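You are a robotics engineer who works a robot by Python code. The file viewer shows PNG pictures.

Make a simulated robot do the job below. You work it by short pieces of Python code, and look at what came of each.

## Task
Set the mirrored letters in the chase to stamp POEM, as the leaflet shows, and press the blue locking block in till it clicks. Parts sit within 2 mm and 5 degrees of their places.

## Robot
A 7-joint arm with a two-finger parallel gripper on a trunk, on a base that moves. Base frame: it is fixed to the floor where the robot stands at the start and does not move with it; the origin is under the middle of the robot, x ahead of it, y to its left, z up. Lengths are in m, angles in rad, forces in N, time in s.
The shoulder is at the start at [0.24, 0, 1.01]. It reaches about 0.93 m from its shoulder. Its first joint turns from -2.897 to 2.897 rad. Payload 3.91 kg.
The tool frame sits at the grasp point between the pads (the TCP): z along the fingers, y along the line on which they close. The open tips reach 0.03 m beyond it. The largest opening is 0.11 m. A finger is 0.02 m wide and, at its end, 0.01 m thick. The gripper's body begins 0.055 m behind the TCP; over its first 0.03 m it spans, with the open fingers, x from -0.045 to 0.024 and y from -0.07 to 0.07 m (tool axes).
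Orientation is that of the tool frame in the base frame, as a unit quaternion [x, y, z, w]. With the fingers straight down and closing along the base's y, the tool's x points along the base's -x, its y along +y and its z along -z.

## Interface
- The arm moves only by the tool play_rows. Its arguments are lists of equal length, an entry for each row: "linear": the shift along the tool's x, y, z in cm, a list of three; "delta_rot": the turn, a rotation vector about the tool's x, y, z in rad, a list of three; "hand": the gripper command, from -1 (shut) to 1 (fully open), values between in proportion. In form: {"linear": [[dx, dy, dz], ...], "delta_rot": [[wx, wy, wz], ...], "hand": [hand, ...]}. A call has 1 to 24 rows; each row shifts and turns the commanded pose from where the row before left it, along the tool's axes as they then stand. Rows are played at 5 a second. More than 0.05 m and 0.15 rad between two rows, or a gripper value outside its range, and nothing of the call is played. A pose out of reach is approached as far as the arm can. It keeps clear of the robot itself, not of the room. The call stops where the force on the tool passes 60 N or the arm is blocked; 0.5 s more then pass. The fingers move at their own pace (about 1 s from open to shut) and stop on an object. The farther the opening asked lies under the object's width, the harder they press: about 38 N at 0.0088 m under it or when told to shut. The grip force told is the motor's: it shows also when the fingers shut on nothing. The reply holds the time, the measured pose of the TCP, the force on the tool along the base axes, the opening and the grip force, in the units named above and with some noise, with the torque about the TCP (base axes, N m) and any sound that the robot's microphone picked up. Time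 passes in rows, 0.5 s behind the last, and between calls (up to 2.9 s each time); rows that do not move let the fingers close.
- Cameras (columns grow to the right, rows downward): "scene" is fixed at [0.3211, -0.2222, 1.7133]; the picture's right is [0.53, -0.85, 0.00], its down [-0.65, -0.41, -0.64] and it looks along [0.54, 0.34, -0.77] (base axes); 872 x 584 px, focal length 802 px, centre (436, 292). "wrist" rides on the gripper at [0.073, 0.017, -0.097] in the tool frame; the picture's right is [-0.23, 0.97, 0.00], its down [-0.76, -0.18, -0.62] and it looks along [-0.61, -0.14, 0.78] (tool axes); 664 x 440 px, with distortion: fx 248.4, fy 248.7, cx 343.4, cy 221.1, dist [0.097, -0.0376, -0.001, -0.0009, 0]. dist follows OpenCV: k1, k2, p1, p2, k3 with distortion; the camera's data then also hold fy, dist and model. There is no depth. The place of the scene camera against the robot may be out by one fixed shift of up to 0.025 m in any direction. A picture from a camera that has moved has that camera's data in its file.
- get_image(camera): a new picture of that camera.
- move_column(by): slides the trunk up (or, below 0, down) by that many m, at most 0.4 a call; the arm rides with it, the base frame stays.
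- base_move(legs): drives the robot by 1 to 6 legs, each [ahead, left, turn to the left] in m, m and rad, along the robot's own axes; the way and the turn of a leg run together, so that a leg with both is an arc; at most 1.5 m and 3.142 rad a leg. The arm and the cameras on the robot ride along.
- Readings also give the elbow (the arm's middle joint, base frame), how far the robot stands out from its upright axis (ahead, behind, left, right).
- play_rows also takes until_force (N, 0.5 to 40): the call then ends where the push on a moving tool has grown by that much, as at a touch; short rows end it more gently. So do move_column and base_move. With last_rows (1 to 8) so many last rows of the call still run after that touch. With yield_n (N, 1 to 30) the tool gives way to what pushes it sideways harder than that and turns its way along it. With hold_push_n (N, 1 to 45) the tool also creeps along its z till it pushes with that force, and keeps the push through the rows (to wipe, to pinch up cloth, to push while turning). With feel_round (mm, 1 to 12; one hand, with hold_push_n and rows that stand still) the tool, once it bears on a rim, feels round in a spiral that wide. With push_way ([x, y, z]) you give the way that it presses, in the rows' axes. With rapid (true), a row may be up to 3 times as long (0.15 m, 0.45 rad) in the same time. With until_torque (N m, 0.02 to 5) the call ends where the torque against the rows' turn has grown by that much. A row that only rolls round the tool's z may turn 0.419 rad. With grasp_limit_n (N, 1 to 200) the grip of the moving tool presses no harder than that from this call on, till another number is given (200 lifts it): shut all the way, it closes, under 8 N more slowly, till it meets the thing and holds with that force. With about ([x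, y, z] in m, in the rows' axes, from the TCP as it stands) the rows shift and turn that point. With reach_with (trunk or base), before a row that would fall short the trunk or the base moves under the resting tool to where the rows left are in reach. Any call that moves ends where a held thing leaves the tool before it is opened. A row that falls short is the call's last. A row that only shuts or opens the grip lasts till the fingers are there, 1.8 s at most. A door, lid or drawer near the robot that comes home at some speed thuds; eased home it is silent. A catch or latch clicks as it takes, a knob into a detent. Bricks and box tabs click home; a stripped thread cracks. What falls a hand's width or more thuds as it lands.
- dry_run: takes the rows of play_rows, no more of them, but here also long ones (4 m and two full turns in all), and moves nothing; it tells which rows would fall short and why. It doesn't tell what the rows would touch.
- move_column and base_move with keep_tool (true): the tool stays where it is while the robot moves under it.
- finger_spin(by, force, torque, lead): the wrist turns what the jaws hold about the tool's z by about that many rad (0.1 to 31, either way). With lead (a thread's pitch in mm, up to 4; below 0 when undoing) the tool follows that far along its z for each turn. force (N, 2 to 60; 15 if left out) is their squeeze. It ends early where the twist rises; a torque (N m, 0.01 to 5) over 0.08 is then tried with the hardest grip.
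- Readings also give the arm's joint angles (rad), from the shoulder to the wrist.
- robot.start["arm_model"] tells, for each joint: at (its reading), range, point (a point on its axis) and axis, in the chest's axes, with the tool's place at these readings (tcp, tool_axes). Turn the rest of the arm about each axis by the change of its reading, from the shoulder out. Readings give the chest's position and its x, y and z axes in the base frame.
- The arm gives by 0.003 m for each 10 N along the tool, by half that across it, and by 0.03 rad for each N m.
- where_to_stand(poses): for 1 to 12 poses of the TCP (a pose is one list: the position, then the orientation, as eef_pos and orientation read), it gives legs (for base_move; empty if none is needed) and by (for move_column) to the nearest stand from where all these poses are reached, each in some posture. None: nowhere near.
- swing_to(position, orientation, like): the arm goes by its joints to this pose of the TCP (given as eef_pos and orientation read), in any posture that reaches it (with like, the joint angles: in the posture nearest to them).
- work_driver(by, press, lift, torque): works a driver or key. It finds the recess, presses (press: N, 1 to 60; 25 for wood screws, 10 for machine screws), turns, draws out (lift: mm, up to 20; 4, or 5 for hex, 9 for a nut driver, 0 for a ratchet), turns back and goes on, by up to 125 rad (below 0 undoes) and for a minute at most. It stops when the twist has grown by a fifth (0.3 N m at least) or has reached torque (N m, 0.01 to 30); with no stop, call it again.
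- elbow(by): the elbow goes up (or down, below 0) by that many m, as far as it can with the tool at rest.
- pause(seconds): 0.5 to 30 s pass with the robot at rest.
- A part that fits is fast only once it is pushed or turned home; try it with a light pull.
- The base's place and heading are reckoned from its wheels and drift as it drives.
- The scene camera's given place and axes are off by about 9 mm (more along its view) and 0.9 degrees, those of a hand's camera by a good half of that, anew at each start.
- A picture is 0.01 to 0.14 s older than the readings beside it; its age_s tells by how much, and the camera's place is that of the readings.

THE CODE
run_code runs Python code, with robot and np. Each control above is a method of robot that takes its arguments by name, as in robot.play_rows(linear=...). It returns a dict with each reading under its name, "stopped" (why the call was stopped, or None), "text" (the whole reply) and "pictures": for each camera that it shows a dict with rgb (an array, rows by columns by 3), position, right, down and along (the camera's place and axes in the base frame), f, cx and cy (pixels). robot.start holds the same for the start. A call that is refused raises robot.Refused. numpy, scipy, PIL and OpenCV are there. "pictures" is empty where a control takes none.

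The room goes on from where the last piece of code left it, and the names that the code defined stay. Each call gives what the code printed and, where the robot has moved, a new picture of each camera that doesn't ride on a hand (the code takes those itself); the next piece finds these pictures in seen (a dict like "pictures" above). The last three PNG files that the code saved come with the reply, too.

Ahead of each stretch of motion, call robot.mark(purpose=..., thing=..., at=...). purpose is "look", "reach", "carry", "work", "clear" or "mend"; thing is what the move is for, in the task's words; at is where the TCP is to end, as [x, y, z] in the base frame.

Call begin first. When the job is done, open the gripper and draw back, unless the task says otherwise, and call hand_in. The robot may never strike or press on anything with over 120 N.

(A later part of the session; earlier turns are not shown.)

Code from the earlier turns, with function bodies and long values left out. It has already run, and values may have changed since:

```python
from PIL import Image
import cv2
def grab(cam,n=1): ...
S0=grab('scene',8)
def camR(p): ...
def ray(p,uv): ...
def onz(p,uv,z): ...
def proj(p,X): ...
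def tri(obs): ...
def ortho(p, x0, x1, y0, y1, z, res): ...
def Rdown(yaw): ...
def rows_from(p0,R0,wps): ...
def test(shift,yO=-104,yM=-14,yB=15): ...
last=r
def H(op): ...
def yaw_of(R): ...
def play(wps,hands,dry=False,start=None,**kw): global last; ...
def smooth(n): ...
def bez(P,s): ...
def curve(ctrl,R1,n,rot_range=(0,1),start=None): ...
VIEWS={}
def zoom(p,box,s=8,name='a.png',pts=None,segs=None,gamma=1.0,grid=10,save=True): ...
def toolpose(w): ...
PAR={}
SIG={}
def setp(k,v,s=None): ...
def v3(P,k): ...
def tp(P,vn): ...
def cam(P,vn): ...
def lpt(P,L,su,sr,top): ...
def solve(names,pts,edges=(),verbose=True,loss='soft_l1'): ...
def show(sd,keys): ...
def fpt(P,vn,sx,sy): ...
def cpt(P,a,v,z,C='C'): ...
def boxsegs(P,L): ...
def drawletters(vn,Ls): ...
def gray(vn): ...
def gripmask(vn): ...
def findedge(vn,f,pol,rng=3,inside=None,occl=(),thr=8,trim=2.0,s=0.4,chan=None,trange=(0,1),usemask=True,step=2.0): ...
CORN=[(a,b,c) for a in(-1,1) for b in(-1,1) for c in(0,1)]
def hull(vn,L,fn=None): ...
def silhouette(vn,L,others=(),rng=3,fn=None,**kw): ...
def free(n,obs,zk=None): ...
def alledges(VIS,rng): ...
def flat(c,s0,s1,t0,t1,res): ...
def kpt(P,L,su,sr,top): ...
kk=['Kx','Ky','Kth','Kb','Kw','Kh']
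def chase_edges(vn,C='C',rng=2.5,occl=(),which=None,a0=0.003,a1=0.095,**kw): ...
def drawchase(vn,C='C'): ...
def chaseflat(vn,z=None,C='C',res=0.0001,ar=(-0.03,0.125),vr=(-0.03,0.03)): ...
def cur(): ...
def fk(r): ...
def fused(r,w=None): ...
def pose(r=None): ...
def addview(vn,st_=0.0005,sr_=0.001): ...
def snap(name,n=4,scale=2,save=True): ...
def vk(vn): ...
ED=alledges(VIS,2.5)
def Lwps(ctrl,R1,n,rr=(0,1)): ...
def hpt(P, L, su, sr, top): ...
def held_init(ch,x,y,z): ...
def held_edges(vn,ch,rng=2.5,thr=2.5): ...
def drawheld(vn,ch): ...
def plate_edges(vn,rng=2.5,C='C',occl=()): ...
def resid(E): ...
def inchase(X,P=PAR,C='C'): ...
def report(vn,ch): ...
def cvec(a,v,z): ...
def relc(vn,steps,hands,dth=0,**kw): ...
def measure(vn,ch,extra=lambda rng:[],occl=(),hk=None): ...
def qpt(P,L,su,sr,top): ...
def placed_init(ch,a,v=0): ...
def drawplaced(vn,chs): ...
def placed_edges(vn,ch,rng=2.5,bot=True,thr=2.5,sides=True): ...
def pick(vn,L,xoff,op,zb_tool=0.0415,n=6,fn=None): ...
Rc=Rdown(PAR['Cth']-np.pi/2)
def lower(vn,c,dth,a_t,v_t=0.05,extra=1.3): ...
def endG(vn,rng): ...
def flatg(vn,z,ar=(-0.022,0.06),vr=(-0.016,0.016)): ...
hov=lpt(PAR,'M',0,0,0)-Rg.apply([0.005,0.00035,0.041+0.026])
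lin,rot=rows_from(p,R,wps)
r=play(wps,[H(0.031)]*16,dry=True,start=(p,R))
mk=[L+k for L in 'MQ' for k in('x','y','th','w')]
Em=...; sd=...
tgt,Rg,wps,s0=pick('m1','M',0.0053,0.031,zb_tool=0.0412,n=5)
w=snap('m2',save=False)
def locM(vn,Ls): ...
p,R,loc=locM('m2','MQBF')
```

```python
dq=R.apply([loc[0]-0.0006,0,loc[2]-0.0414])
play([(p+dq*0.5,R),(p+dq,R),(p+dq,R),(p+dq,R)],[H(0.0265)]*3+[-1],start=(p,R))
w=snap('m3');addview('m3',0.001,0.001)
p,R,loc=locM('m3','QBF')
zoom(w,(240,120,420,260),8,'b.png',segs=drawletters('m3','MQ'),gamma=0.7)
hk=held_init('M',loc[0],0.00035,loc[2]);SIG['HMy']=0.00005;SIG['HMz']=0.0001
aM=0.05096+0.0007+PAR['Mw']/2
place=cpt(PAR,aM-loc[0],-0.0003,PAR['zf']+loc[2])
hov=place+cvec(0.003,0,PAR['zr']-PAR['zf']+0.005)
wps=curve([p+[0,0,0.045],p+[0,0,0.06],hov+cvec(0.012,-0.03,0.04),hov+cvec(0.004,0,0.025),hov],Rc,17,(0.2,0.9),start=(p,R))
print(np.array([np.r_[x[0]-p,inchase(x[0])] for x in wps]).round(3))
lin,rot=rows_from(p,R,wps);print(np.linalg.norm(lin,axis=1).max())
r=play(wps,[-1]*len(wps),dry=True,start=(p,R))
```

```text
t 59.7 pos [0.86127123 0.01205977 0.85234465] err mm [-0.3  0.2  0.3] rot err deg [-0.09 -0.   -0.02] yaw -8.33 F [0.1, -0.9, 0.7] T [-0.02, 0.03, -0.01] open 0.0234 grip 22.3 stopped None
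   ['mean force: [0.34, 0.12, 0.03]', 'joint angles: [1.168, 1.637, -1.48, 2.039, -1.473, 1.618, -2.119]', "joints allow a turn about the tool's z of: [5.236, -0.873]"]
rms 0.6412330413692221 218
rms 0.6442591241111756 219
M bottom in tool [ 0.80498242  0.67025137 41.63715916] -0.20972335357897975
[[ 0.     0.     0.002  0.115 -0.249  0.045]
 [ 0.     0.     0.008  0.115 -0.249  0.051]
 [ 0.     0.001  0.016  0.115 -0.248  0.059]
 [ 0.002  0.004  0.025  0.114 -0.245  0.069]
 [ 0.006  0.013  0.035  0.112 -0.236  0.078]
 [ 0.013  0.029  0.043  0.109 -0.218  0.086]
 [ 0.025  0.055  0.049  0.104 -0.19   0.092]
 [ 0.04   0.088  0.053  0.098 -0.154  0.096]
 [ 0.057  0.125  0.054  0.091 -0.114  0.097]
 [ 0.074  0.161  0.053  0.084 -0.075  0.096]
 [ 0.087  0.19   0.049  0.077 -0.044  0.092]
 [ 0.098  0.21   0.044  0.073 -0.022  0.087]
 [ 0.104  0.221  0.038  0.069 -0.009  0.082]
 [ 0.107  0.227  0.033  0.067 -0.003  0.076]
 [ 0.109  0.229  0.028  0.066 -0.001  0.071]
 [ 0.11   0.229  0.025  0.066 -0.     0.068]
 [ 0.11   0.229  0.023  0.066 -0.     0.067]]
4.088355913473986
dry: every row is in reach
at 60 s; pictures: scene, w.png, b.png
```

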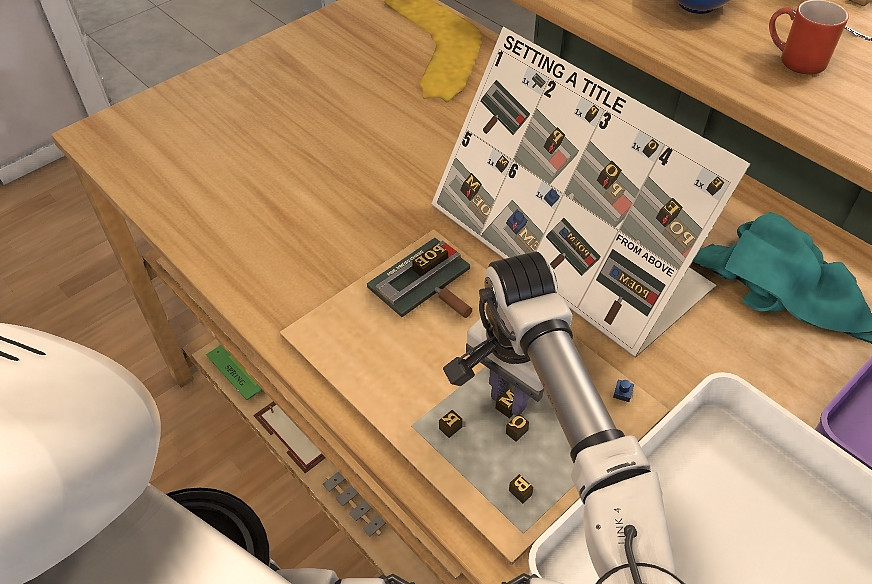

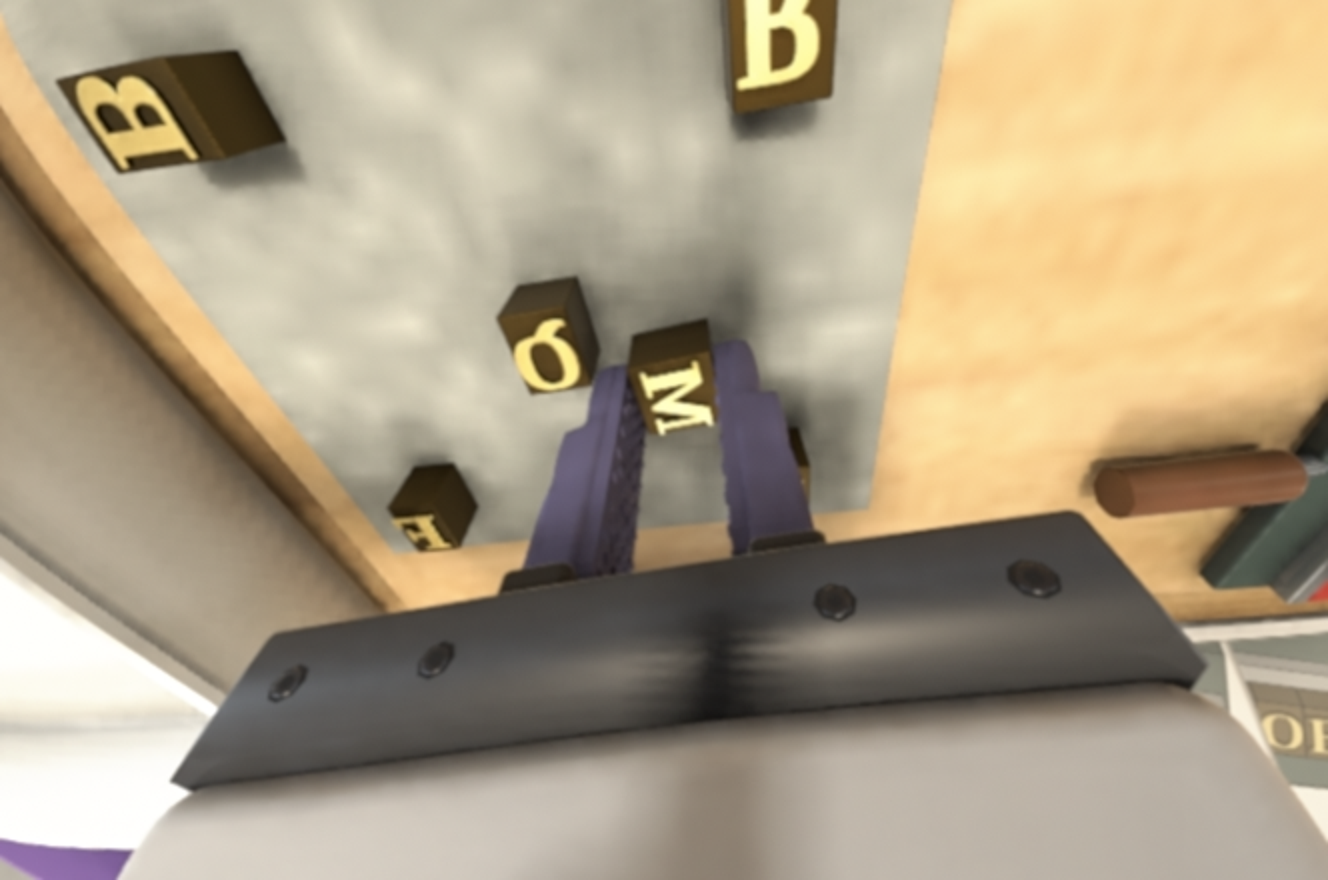

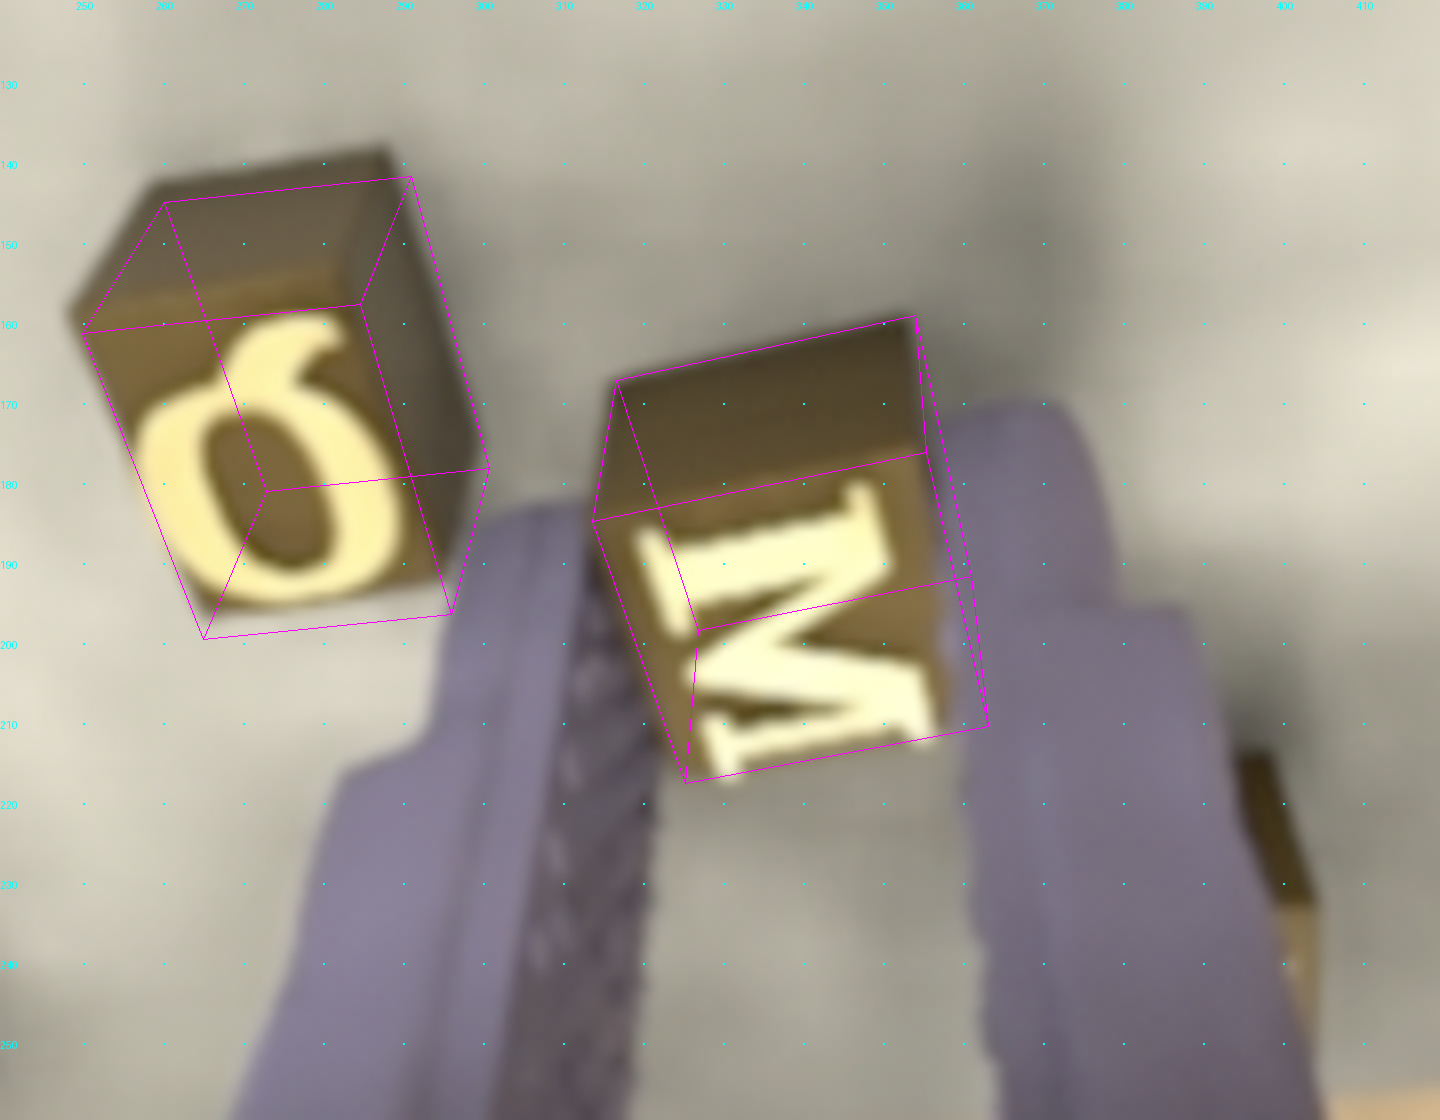

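```python
robot.mark(purpose='carry',thing='letter M',at=[float(x) for x in place])
play(wps,[-1]*len(wps),start=(p,R));w=snap('m4');addview('m4',0.001,0.001)
occ=lambda vn:[hull(vn,'q'+ch,qpt) for ch in 'POE']
c,dth=measure('m4','M',lambda rng:silhouette('m4','N',rng=rng),occl=occ('m4'))
print('left face',(c[0]+PAR['Mw']/2)*1000)
```

```text
t 63.6 pos [0.97278205 0.23958866 0.8748961 ] err mm [ 1.3 -0.4 -0.9] rot err deg [-0.06  0.32 -0.09] yaw -14.56 F [0.7, 0.3, -0.8] T [-0.03, -0.01, 0.02] open 0.0235 grip 22.2 stopped None
   ['joint angles: [0.466, 1.712, -1.538, 1.51, -1.428, 1.616, -1.838]', "joints allow a turn about the tool's z of: [4.887, -1.047]"]
rms 0.6674879438429979 309
rms 0.3481065504496605 310
m4_tx -0.02±0.11; m4_ty -0.42±0.07; m4_tz 0.68±0.18; m4_rx 0.01±0.05°; m4_ry -0.01±0.05°; m4_rz -0.07±0.03°; HMx 1.27±0.12; HMy 0.37±0.05; HMz 41.66±0.10; HM_rz 0.07±0.36°; HM_rp -0.26±0.27°
m4 in-1 11 0.23±0.19 | m4 out-1 59 0.09±0.17 | m4 in1 17 -0.01±0.16 | m4 out1 30 -0.03±0.08 | m4 gi 17 0.09±0.12 | m4 endR0 5 0.03±0.03 | m4 side1 36 -0.01±0.44 | m4 side0b 26 0.13±0.11 | m4 ('N', (1, -1, 0), (1, -1, 1)) 12 -0.14±0.07 | m4 ('N', (1, -1, 1), (1, 1, 1)) 7 -0.25±0.10 | m4 ('N', (1, 1, 1), (-1, 1, 1)) 12 0.02±0.73 | m4 ('N', (-1, 1, 1), (-1, 1, 0)) 13 -0.22±0.11 | m4 ('N', (-1, 1, 0), (-1, -1, 0)) 7 0.04±0.13 | m4 ('N', (-1, -1, 0), (1, -1, 0)) 15 -0.04±0.16 | m4 bot 13 0.05±0.07 | m4 topnear 14 0.13±0.09 | m4 vl 5 0.17±0.09 | 
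held bottom centre in chase (a,v,z) mm [65.56 -0.54 24.82] turn -0.24 gap side a 53.89
left face 77.23175090736304
at 64 s; pictures: scene, w.png, a.png
```

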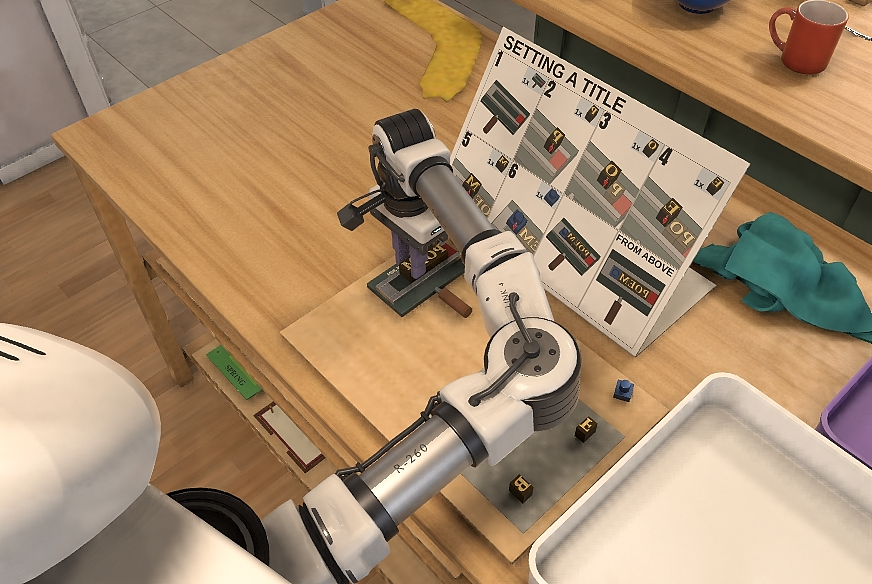

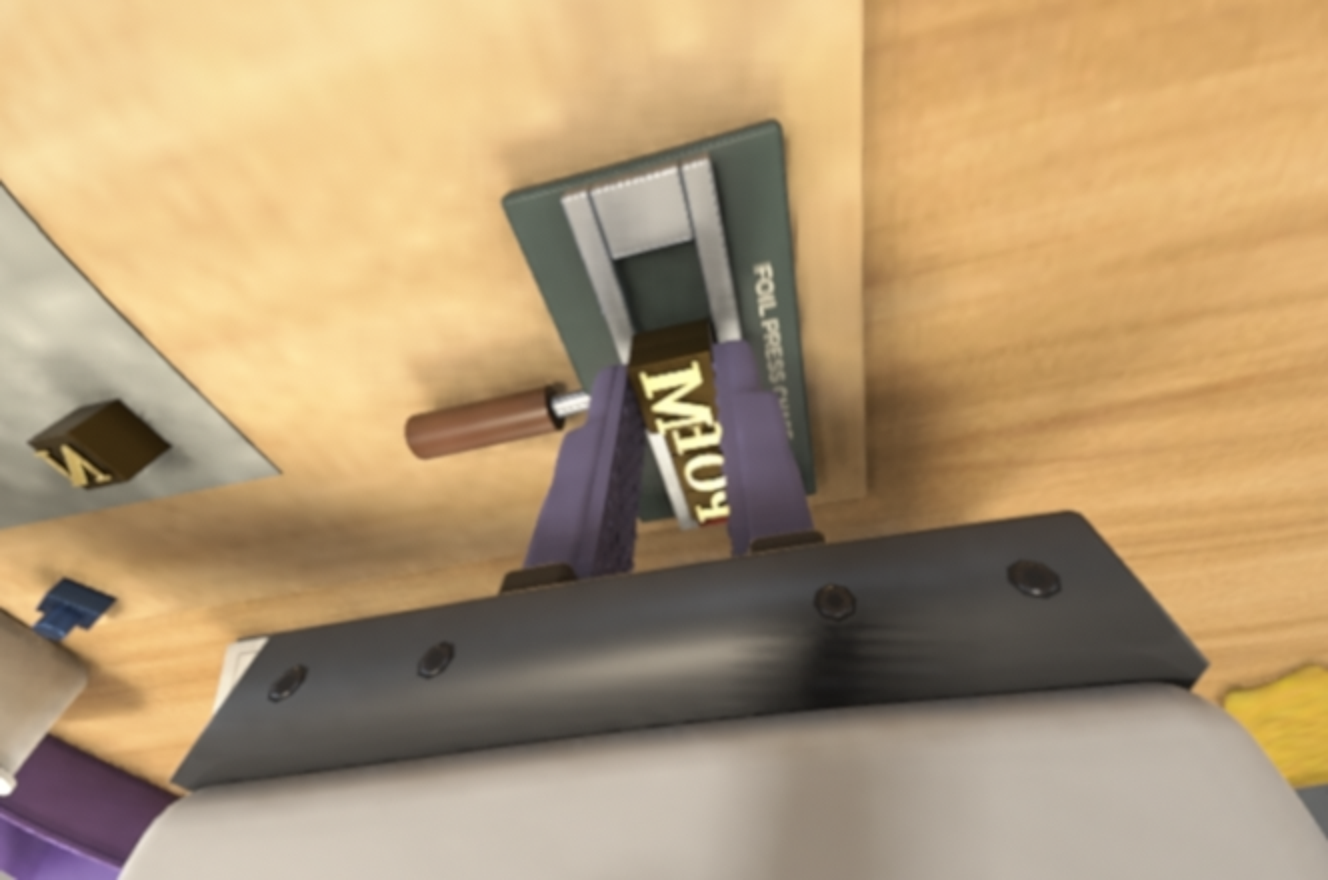

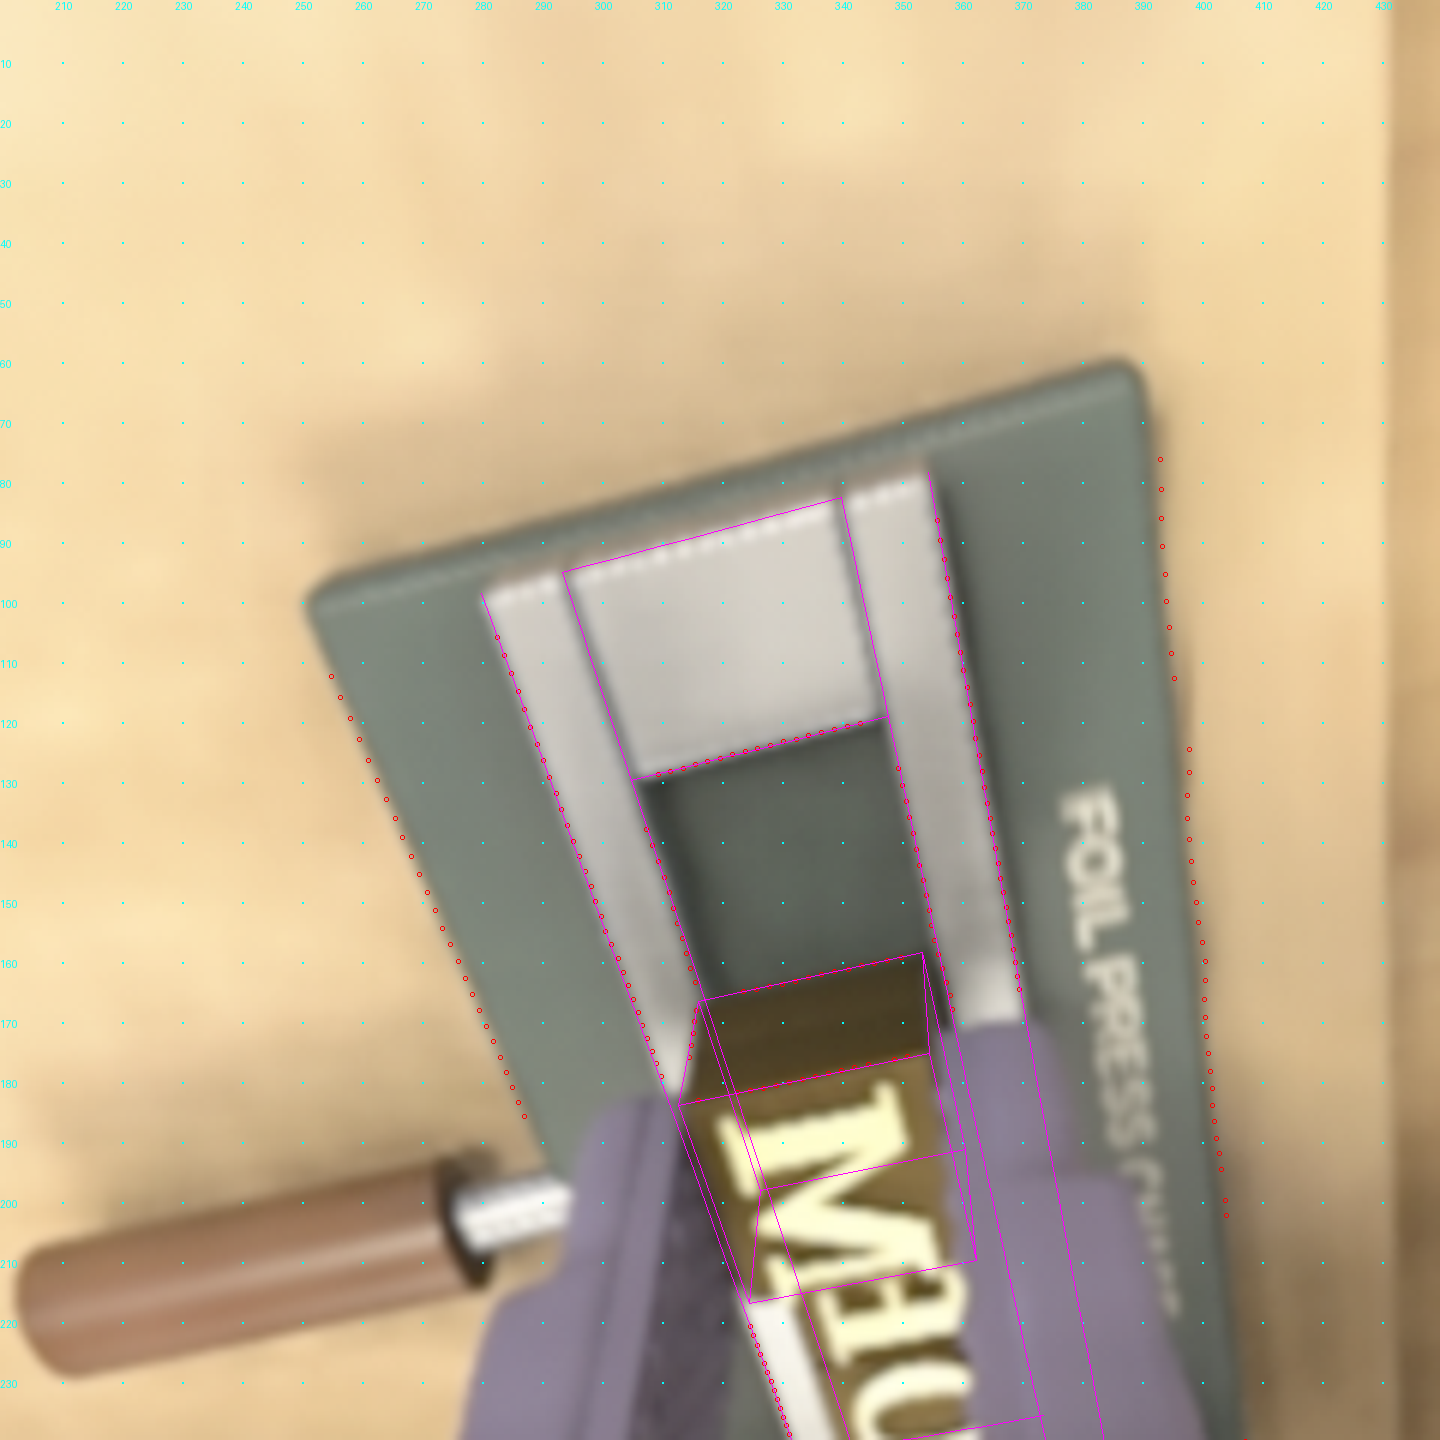

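```python
PAR['zf']=0.0117
c_=c*1000;da=75.0-(c_[0]+PAR['Mw']*500);dv=0.05-c_[1];zr=20;zf=11.7
zs=[c_[2]-1.1,c_[2]-2.6,zr+0.6,zr-0.9,zr-2.6,zr-4.6,zf+1.8,zf+0.6,zf-0.3,zf-0.8,zf-0.8,zf-0.8]
fa=[0.35,0.65,0.8,0.87,0.93,1,1,1,1,1,1,1];fv=[0.7]+[1]*11
steps=[(da*f,dv*g,z-c_[2]) for f,g,z in zip(fa,fv,zs)];print(np.round(steps,2).tolist())
relc('m4',steps,[-1]*len(steps),dth=0.15,until_force=7)
w=snap('m5');addview('m5',0.001,0.001)
c,dth=measure('m5','M',lambda rng:silhouette('m5','N',rng=rng),occl=occ('m5'))
print('left face',(c[0]+PAR['Mw']/2)*1000)
zoom(w,(300,150,400,290),10,'b.png',gamma=0.7)
```

```text
[[-0.78, 0.42, -1.1], [-1.45, 0.59, -2.6], [-1.79, 0.59, -4.22], [-1.94, 0.59, -5.72], [-2.08, 0.59, -7.42], [-2.23, 0.59, -9.42], [-2.23, 0.59, -11.32], [-2.23, 0.59, -12.52], [-2.23, 0.59, -13.42], [-2.23, 0.59, -13.92], [-2.23, 0.59, -13.92], [-2.23, 0.59, -13.92]]
t 66.1 pos [0.97458006 0.2396447  0.86249214] err mm [-0.5  0.5  0.8] rot err deg [ 0.01 -0.07 -0.09] yaw -14.57 F [-0.9, -0.9, 2.1] T [0.01, -0.02, -0.01] open 0.0235 grip 21.9 stopped None
   ['mean force: [-0.45, -0.57, 1.99]', 'joint angles: [0.464, 1.696, -1.553, 1.508, -1.443, 1.599, -1.84]', "joints allow a turn about the tool's z of: [4.887, -1.047]"]
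rms 0.4253651390061338 307
rms 0.40912511948876906 314
m5_tx 0.23±0.10; m5_ty -0.63±0.06; m5_tz 0.70±0.17; m5_rx 0.02±0.04°; m5_ry -0.01±0.05°; m5_rz -0.06±0.03°; HMx 1.27±0.12; HMy 0.36±0.05; HMz 41.63±0.10; HM_rz 0.19±0.37°; HM_rp -0.30±0.29°
m5 in-1 11 0.10±0.16 | m5 out-1 60 0.03±0.24 | m5 in1 10 -0.09±0.09 | m5 out1 29 -0.09±0.08 | m5 gi 18 0.09±0.07 | m5 endR0 5 0.03±0.04 | m5 side1 47 0.07±0.37 | m5 side0b 28 0.05±0.11 | m5 ('N', (1, -1, 0), (1, -1, 1)) 13 -0.16±0.07 | m5 ('N', (1, -1, 1), (1, 1, 1)) 8 -0.31±0.08 | m5 ('N', (1, 1, 1), (-1, 1, 1)) 7 -0.02±0.45 | m5 ('N', (-1, 1, 1), (-1, 1, 0)) 9 -0.30±0.05 | m5 ('N', (-1, 1, 0), (-1, -1, 0)) 7 0.06±0.12 | m5 ('N', (-1, -1, 0), (1, -1, 0)) 16 -0.10±0.11 | m5 bot 15 0.17±0.04 | m5 topnear 16 0.12±0.12 | m5 vl 2 -0.82±0.63 | m5 vr 2 -0.99±0.16 | 
held bottom centre in chase (a,v,z) mm [63.49 -0.16 12.47] turn -0.36 gap side a 51.82
left face 75.15989936487746
at 66 s; pictures: scene, w.png, a.png, b.png
```

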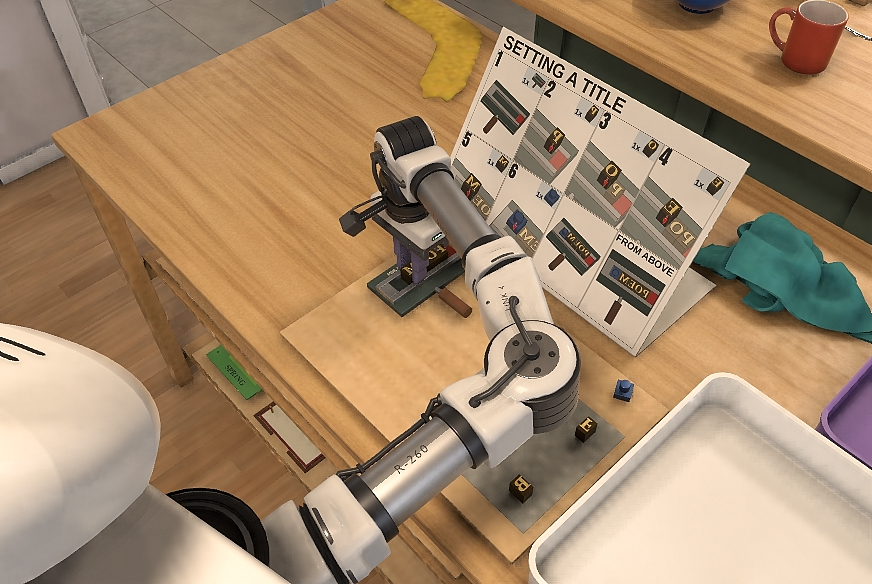

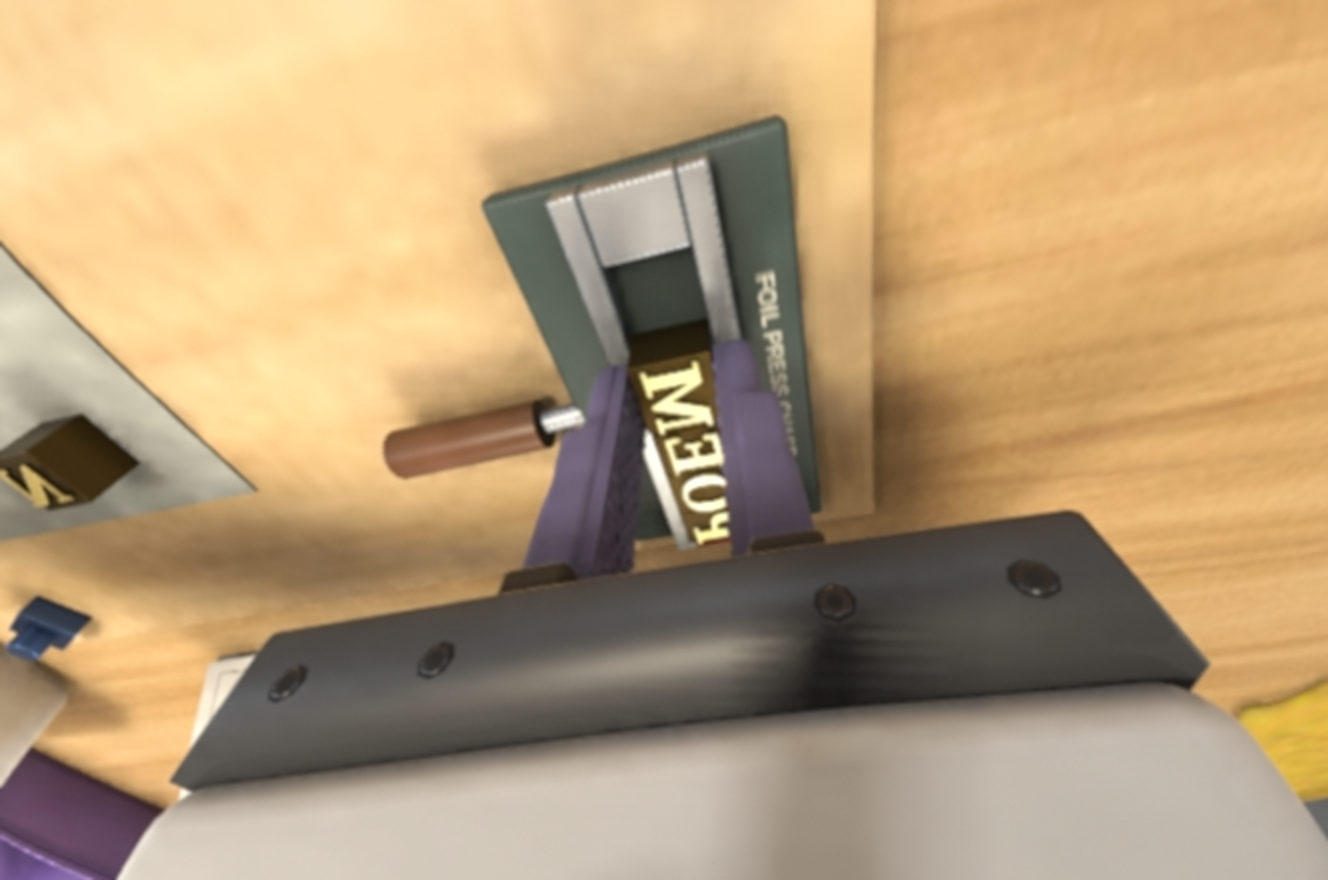

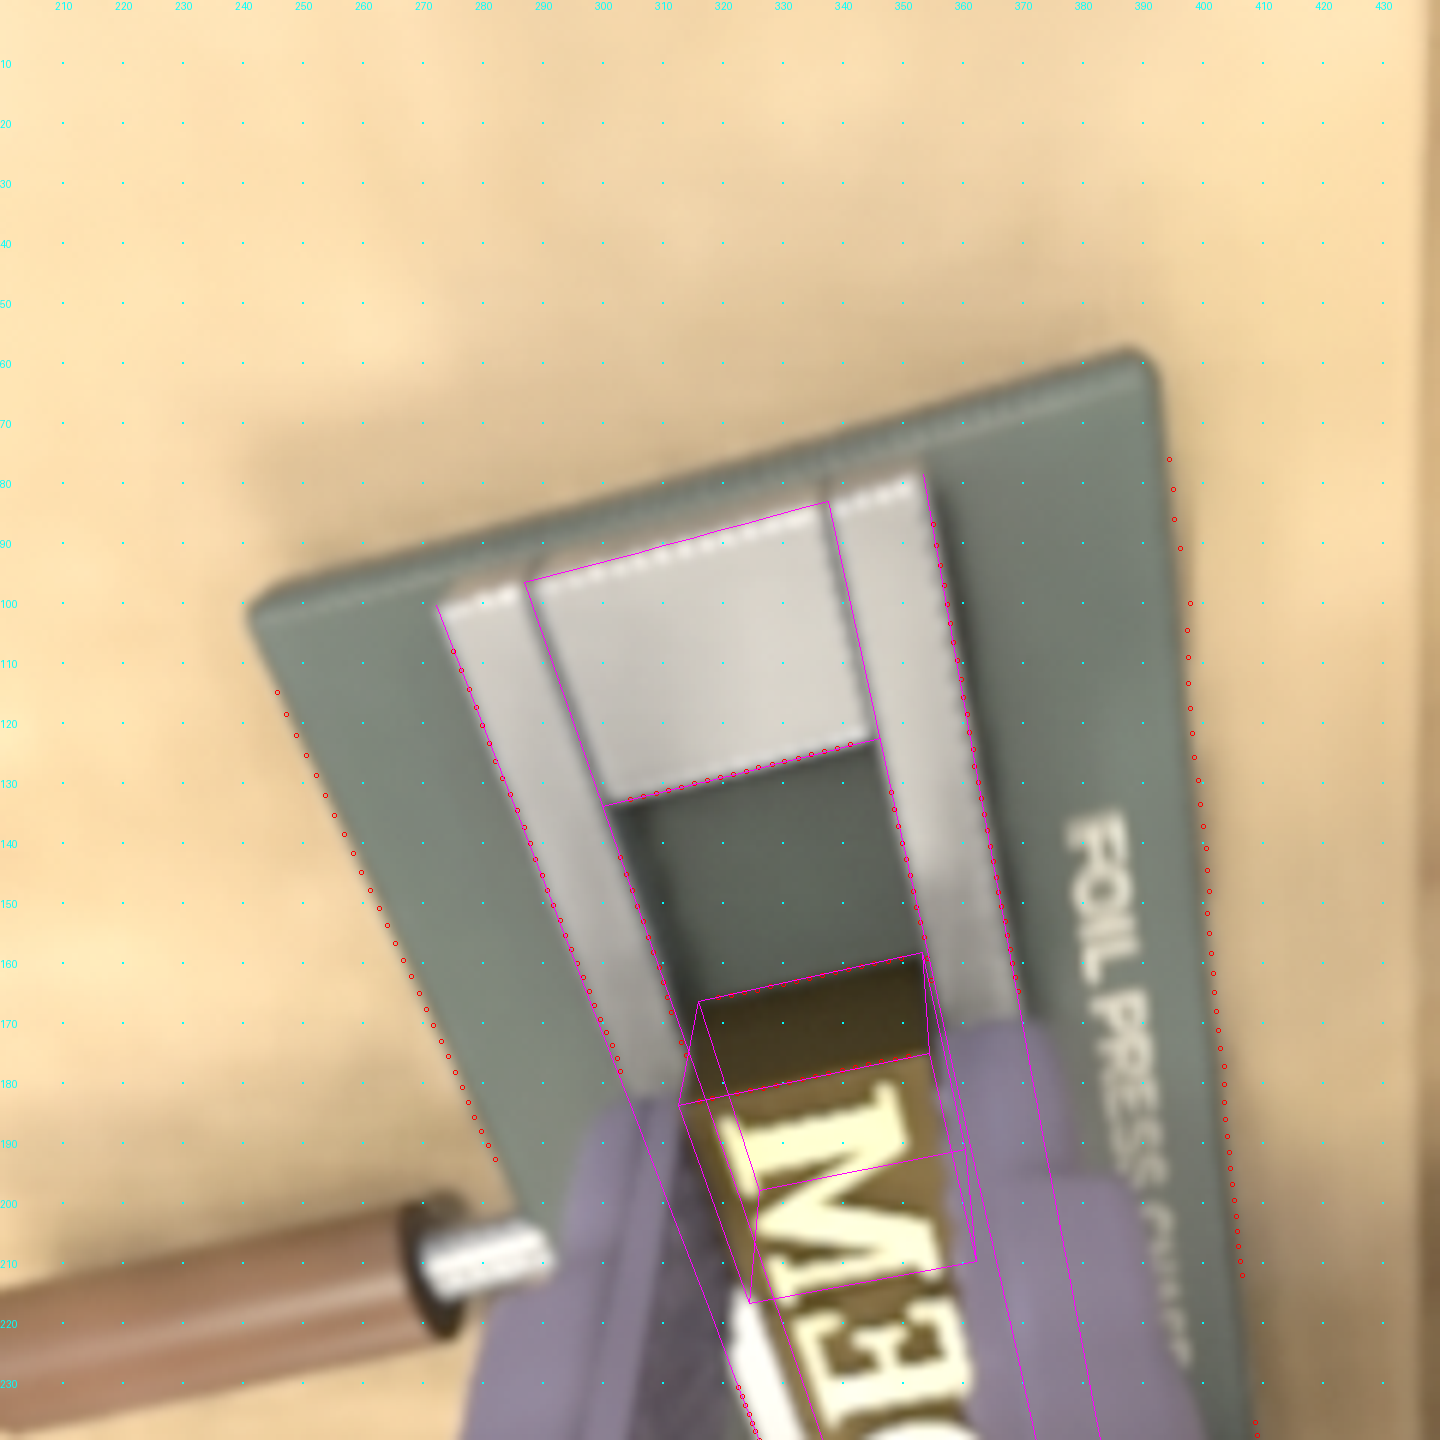

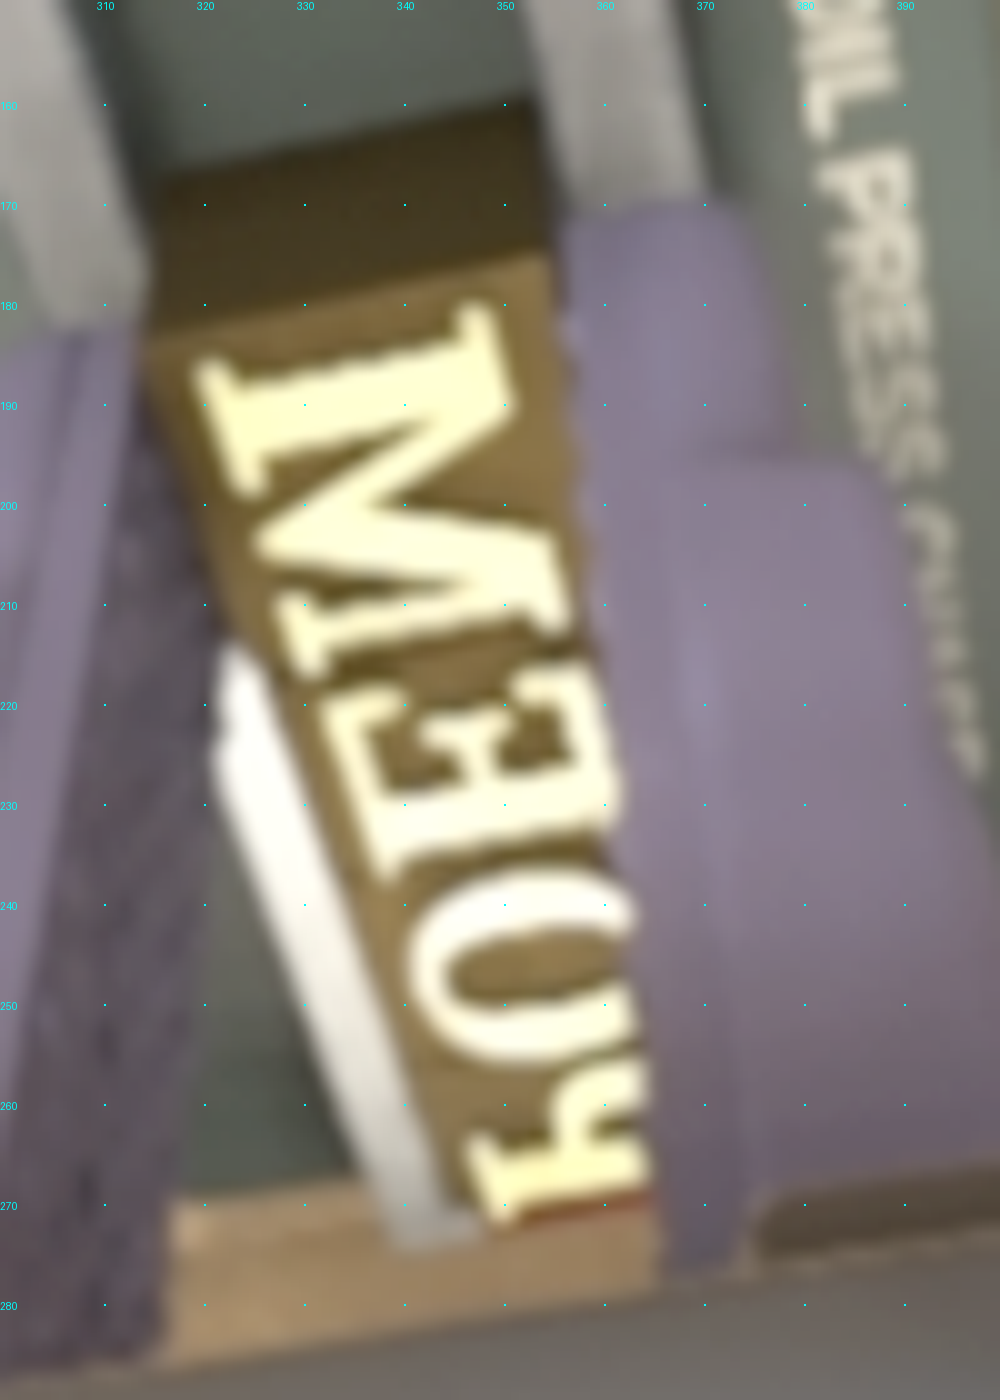

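```python
setp('kr',0.0062);setp('kz',0.020)
def knobhull(vn):
    t=np.linspace(0,2*np.pi,24);P=PAR
    X=[[P['Kx']+P['kr']*np.cos(a),P['Ky']+P['kr']*np.sin(a),P['zb']+z] for a in t for z in(P['Kh'],P['kz'])]
    return cv2.convexHull(proj(cam(PAR,vn),X).astype(np.float32))
def redch(vn): return VIEWS[vn]['rgb'][...,0].astype(float)*0.6+VIEWS[vn]['rgb'][...,1].astype(float)*0.4
def ksil(vn,rng):
    c=cam(PAR,vn);uv=proj(c,[kpt(PAR,'K',*k) for k in CORN]).astype(np.float32)
    idx=cv2.convexHull(uv,returnPoints=False).ravel();E=[];ctr=kpt(PAR,'K',0,0,0.5)
    for i,j in zip(idx,np.roll(idx,-1)):
        a,b=CORN[i],CORN[j]
        e=findedge(vn,lambda P,a=a,b=b:(kpt(P,'K',*a),kpt(P,'K',*b)),1,rng,ctr,[knobhull(vn)] if (a[2] and b[2]) else [],chan=redch(vn),usemask=False,step=1.3)
        if e: e['tag']=('K',a,b);E.append(e)
    return E
kv=['S0','c1','p6','e3','m4','m5']
for rng in(2.5,2):
    EK=[e for vn in kv for e in ksil(vn,rng)]
    sd,s=solve(kk,[],EK)
show(sd,kk);resid(EK)
def drawK(vn):
    c=cam(PAR,vn);return [proj(c,[kpt(PAR,'K',*a),kpt(PAR,'K',*b)]) for a,b in boxsegs(PAR,'K')]
sheet=Image.new('RGB',(3*500,2*500))
for i,vn in enumerate(kv):
    u,v=proj(cam(PAR,vn),kpt(PAR,'K',0,0,1))[0].astype(int)
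    sheet.paste(zoom(VIEWS[vn],(u-25,v-25,u+25,v+25),10,save=False,segs=drawK(vn),gamma=0.7,pts=np.vstack([e['uv'] for e in EK if e['vn']==vn])),((i%3)*500,(i//3)*500))
sheet.save('a.png')
```

```text
rms 0.4807938371070807 209
rms 0.4830191287426599 207
Kx 963.77±0.05; Ky -106.57±0.14; Kth 12.25±0.42°; Kb 22.88±0.12; Kw 21.55±0.28; Kh 10.11±0.15
S0 ('K', (1, 1, 1), (-1, 1, 1)) 7 -0.19±0.26 | S0 ('K', (-1, 1, 0), (-1, -1, 0)) 9 -0.21±0.09 | S0 ('K', (-1, -1, 0), (1, -1, 0)) 7 -0.38±0.09 | c1 ('K', (1, -1, 0), (1, 1, 0)) 4 -0.34±0.06 | c1 ('K', (1, 1, 0), (1, 1, 1)) 3 -0.08±0.04 | c1 ('K', (-1, 1, 1), (-1, -1, 1)) 4 0.19±0.10 | c1 ('K', (-1, -1, 1), (-1, -1, 0)) 3 0.07±0.07 | c1 ('K', (-1, -1, 0), (1, -1, 0)) 12 0.08±0.05 | p6 ('K', (1, -1, 0), (1, 1, 0)) 5 0.59±0.42 | p6 ('K', (1, 1, 0), (1, 1, 1)) 5 0.23±0.09 | p6 ('K', (1, 1, 1), (-1, 1, 1)) 3 0.21±0.08 | p6 ('K', (-1, -1, 1), (-1, -1, 0)) 5 -0.27±0.05 | p6 ('K', (-1, -1, 0), (1, -1, 0)) 20 -0.06±0.07 | e3 ('K', (1, -1, 0), (1, 1, 0)) 4 0.13±0.41 | e3 ('K', (1, 1, 0), (1, 1, 1)) 6 0.06±0.11 | e3 ('K', (1, 1, 1), (-1, 1, 1)) 3 -0.17±0.03 | e3 ('K', (-1, -1, 1), (-1, -1, 0)) 6 -0.07±0.07 | e3 ('K', (-1, -1, 0), (1, -1, 0)) 19 0.22±0.06 | m4 ('K', (1, -1, 0), (1, 1, 0)) 4 -0.34±0.12 | m4 ('K', (1, 1, 0), (1, 1, 1)) 5 -0.06±0.06 | m4 ('K', (1, 1, 1), (-1, 1, 1)) 3 -0.09±0.02 | m4 ('K', (-1, 1, 1), (-1, -1, 1)) 4 0.06±0.01 | m4 ('K', (-1, -1, 1), (-1, -1, 0)) 6 -0.02±0.04 | m4 ('K', (-1, -1, 0), (1, -1, 0)) 18 0.18±0.04 | m5 ('K', (1, -1, 0), (1, 1, 0)) 4 -0.18±0.23 | m5 ('K', (1, 1, 0), (1, 1, 1)) 6 -0.15±0.20 | m5 ('K', (1, 1, 1), (-1, 1, 1)) 3 -0.04±0.07 | m5 ('K', (-1, 1, 1), (-1, -1, 1)) 4 0.17±0.03 | m5 ('K', (-1, -1, 1), (-1, -1, 0)) 6 0.03±0.04 | m5 ('K', (-1, -1, 0), (1, -1, 0)) 19 0.07±0.05 |
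at 66 s; pictures: a.png
```

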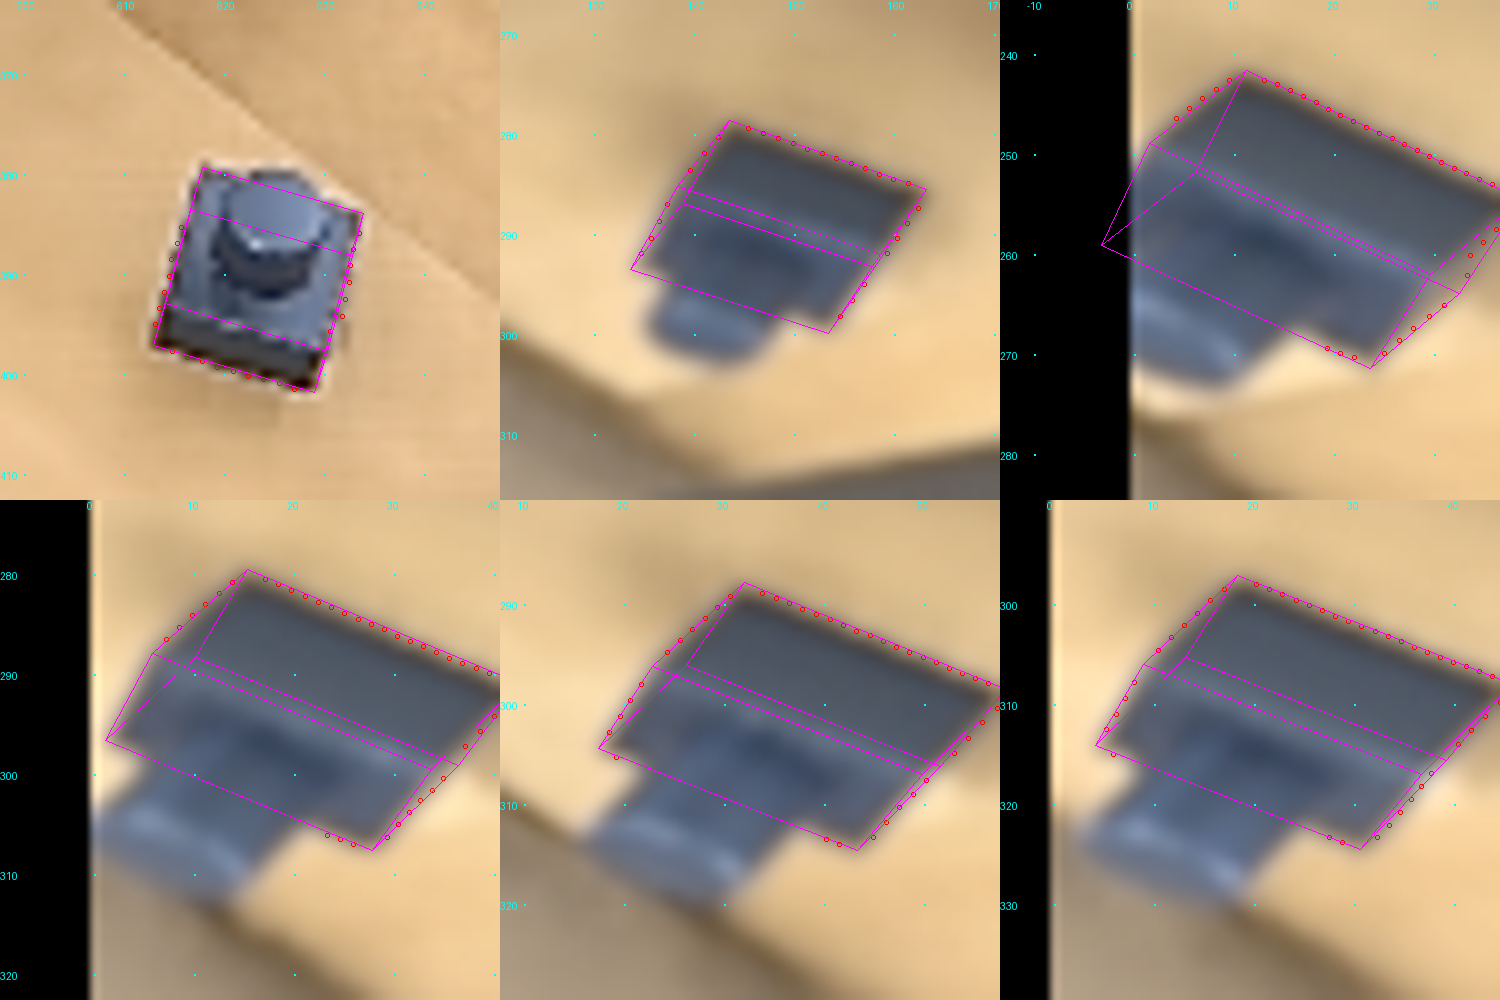

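```python
for z in (0.85,0.87,0.88,0.89,0.90,0.92):
    a=onz(cam(PAR,'S0'),[(545,532),(620,458),(695,386)],z)
    b=onz(cam(PAR,'m1'),[(15,45),(120,195),(215,290)],z)
    print(z,[round(inchase(x)[1],3) for x in a],[round(inchase(x)[1],3) for x in b],[round(inchase(x)[0],3) for x in a])
print('block',inchase([PAR['Kx'],PAR['Ky'],0.81]))
zoom(VIEWS['m1'],(0,0,260,330),4,'a.png',grid=20)
zoom(S0,(520,330,780,584),4,'b.png',grid=20)
```

```text
0.85 [np.float64(-0.408), np.float64(-0.407), np.float64(-0.407)] [np.float64(-0.369), np.float64(-0.373), np.float64(-0.36)] [np.float64(0.222), np.float64(0.087), np.float64(-0.063)]
0.87 [np.float64(-0.412), np.float64(-0.411), np.float64(-0.412)] [np.float64(-0.348), np.float64(-0.351), np.float64(-0.34)] [np.float64(0.23), np.float64(0.098), np.float64(-0.048)]
0.88 [np.float64(-0.415), np.float64(-0.414), np.float64(-0.414)] [np.float64(-0.337), np.float64(-0.34), np.float64(-0.33)] [np.float64(0.233), np.float64(0.104), np.float64(-0.041)]
0.89 [np.float64(-0.417), np.float64(-0.416), np.float64(-0.416)] [np.float64(-0.327), np.float64(-0.329), np.float64(-0.32)] [np.float64(0.237), np.float64(0.109), np.float64(-0.034)]
0.9 [np.float64(-0.419), np.float64(-0.418), np.float64(-0.419)] [np.float64(-0.316), np.float64(-0.319), np.float64(-0.311)] [np.float64(0.241), np.float64(0.114), np.float64(-0.027)]
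0.92 [np.float64(-0.424), np.float64(-0.423), np.float64(-0.423)] [np.float64(-0.295), np.float64(-0.297), np.float64(-0.291)] [np.float64(0.249), np.float64(0.125), np.float64(-0.013)]
block [-0.01359713 -0.33784083  0.00090219]
at 66 s; pictures: a.png, b.png
```

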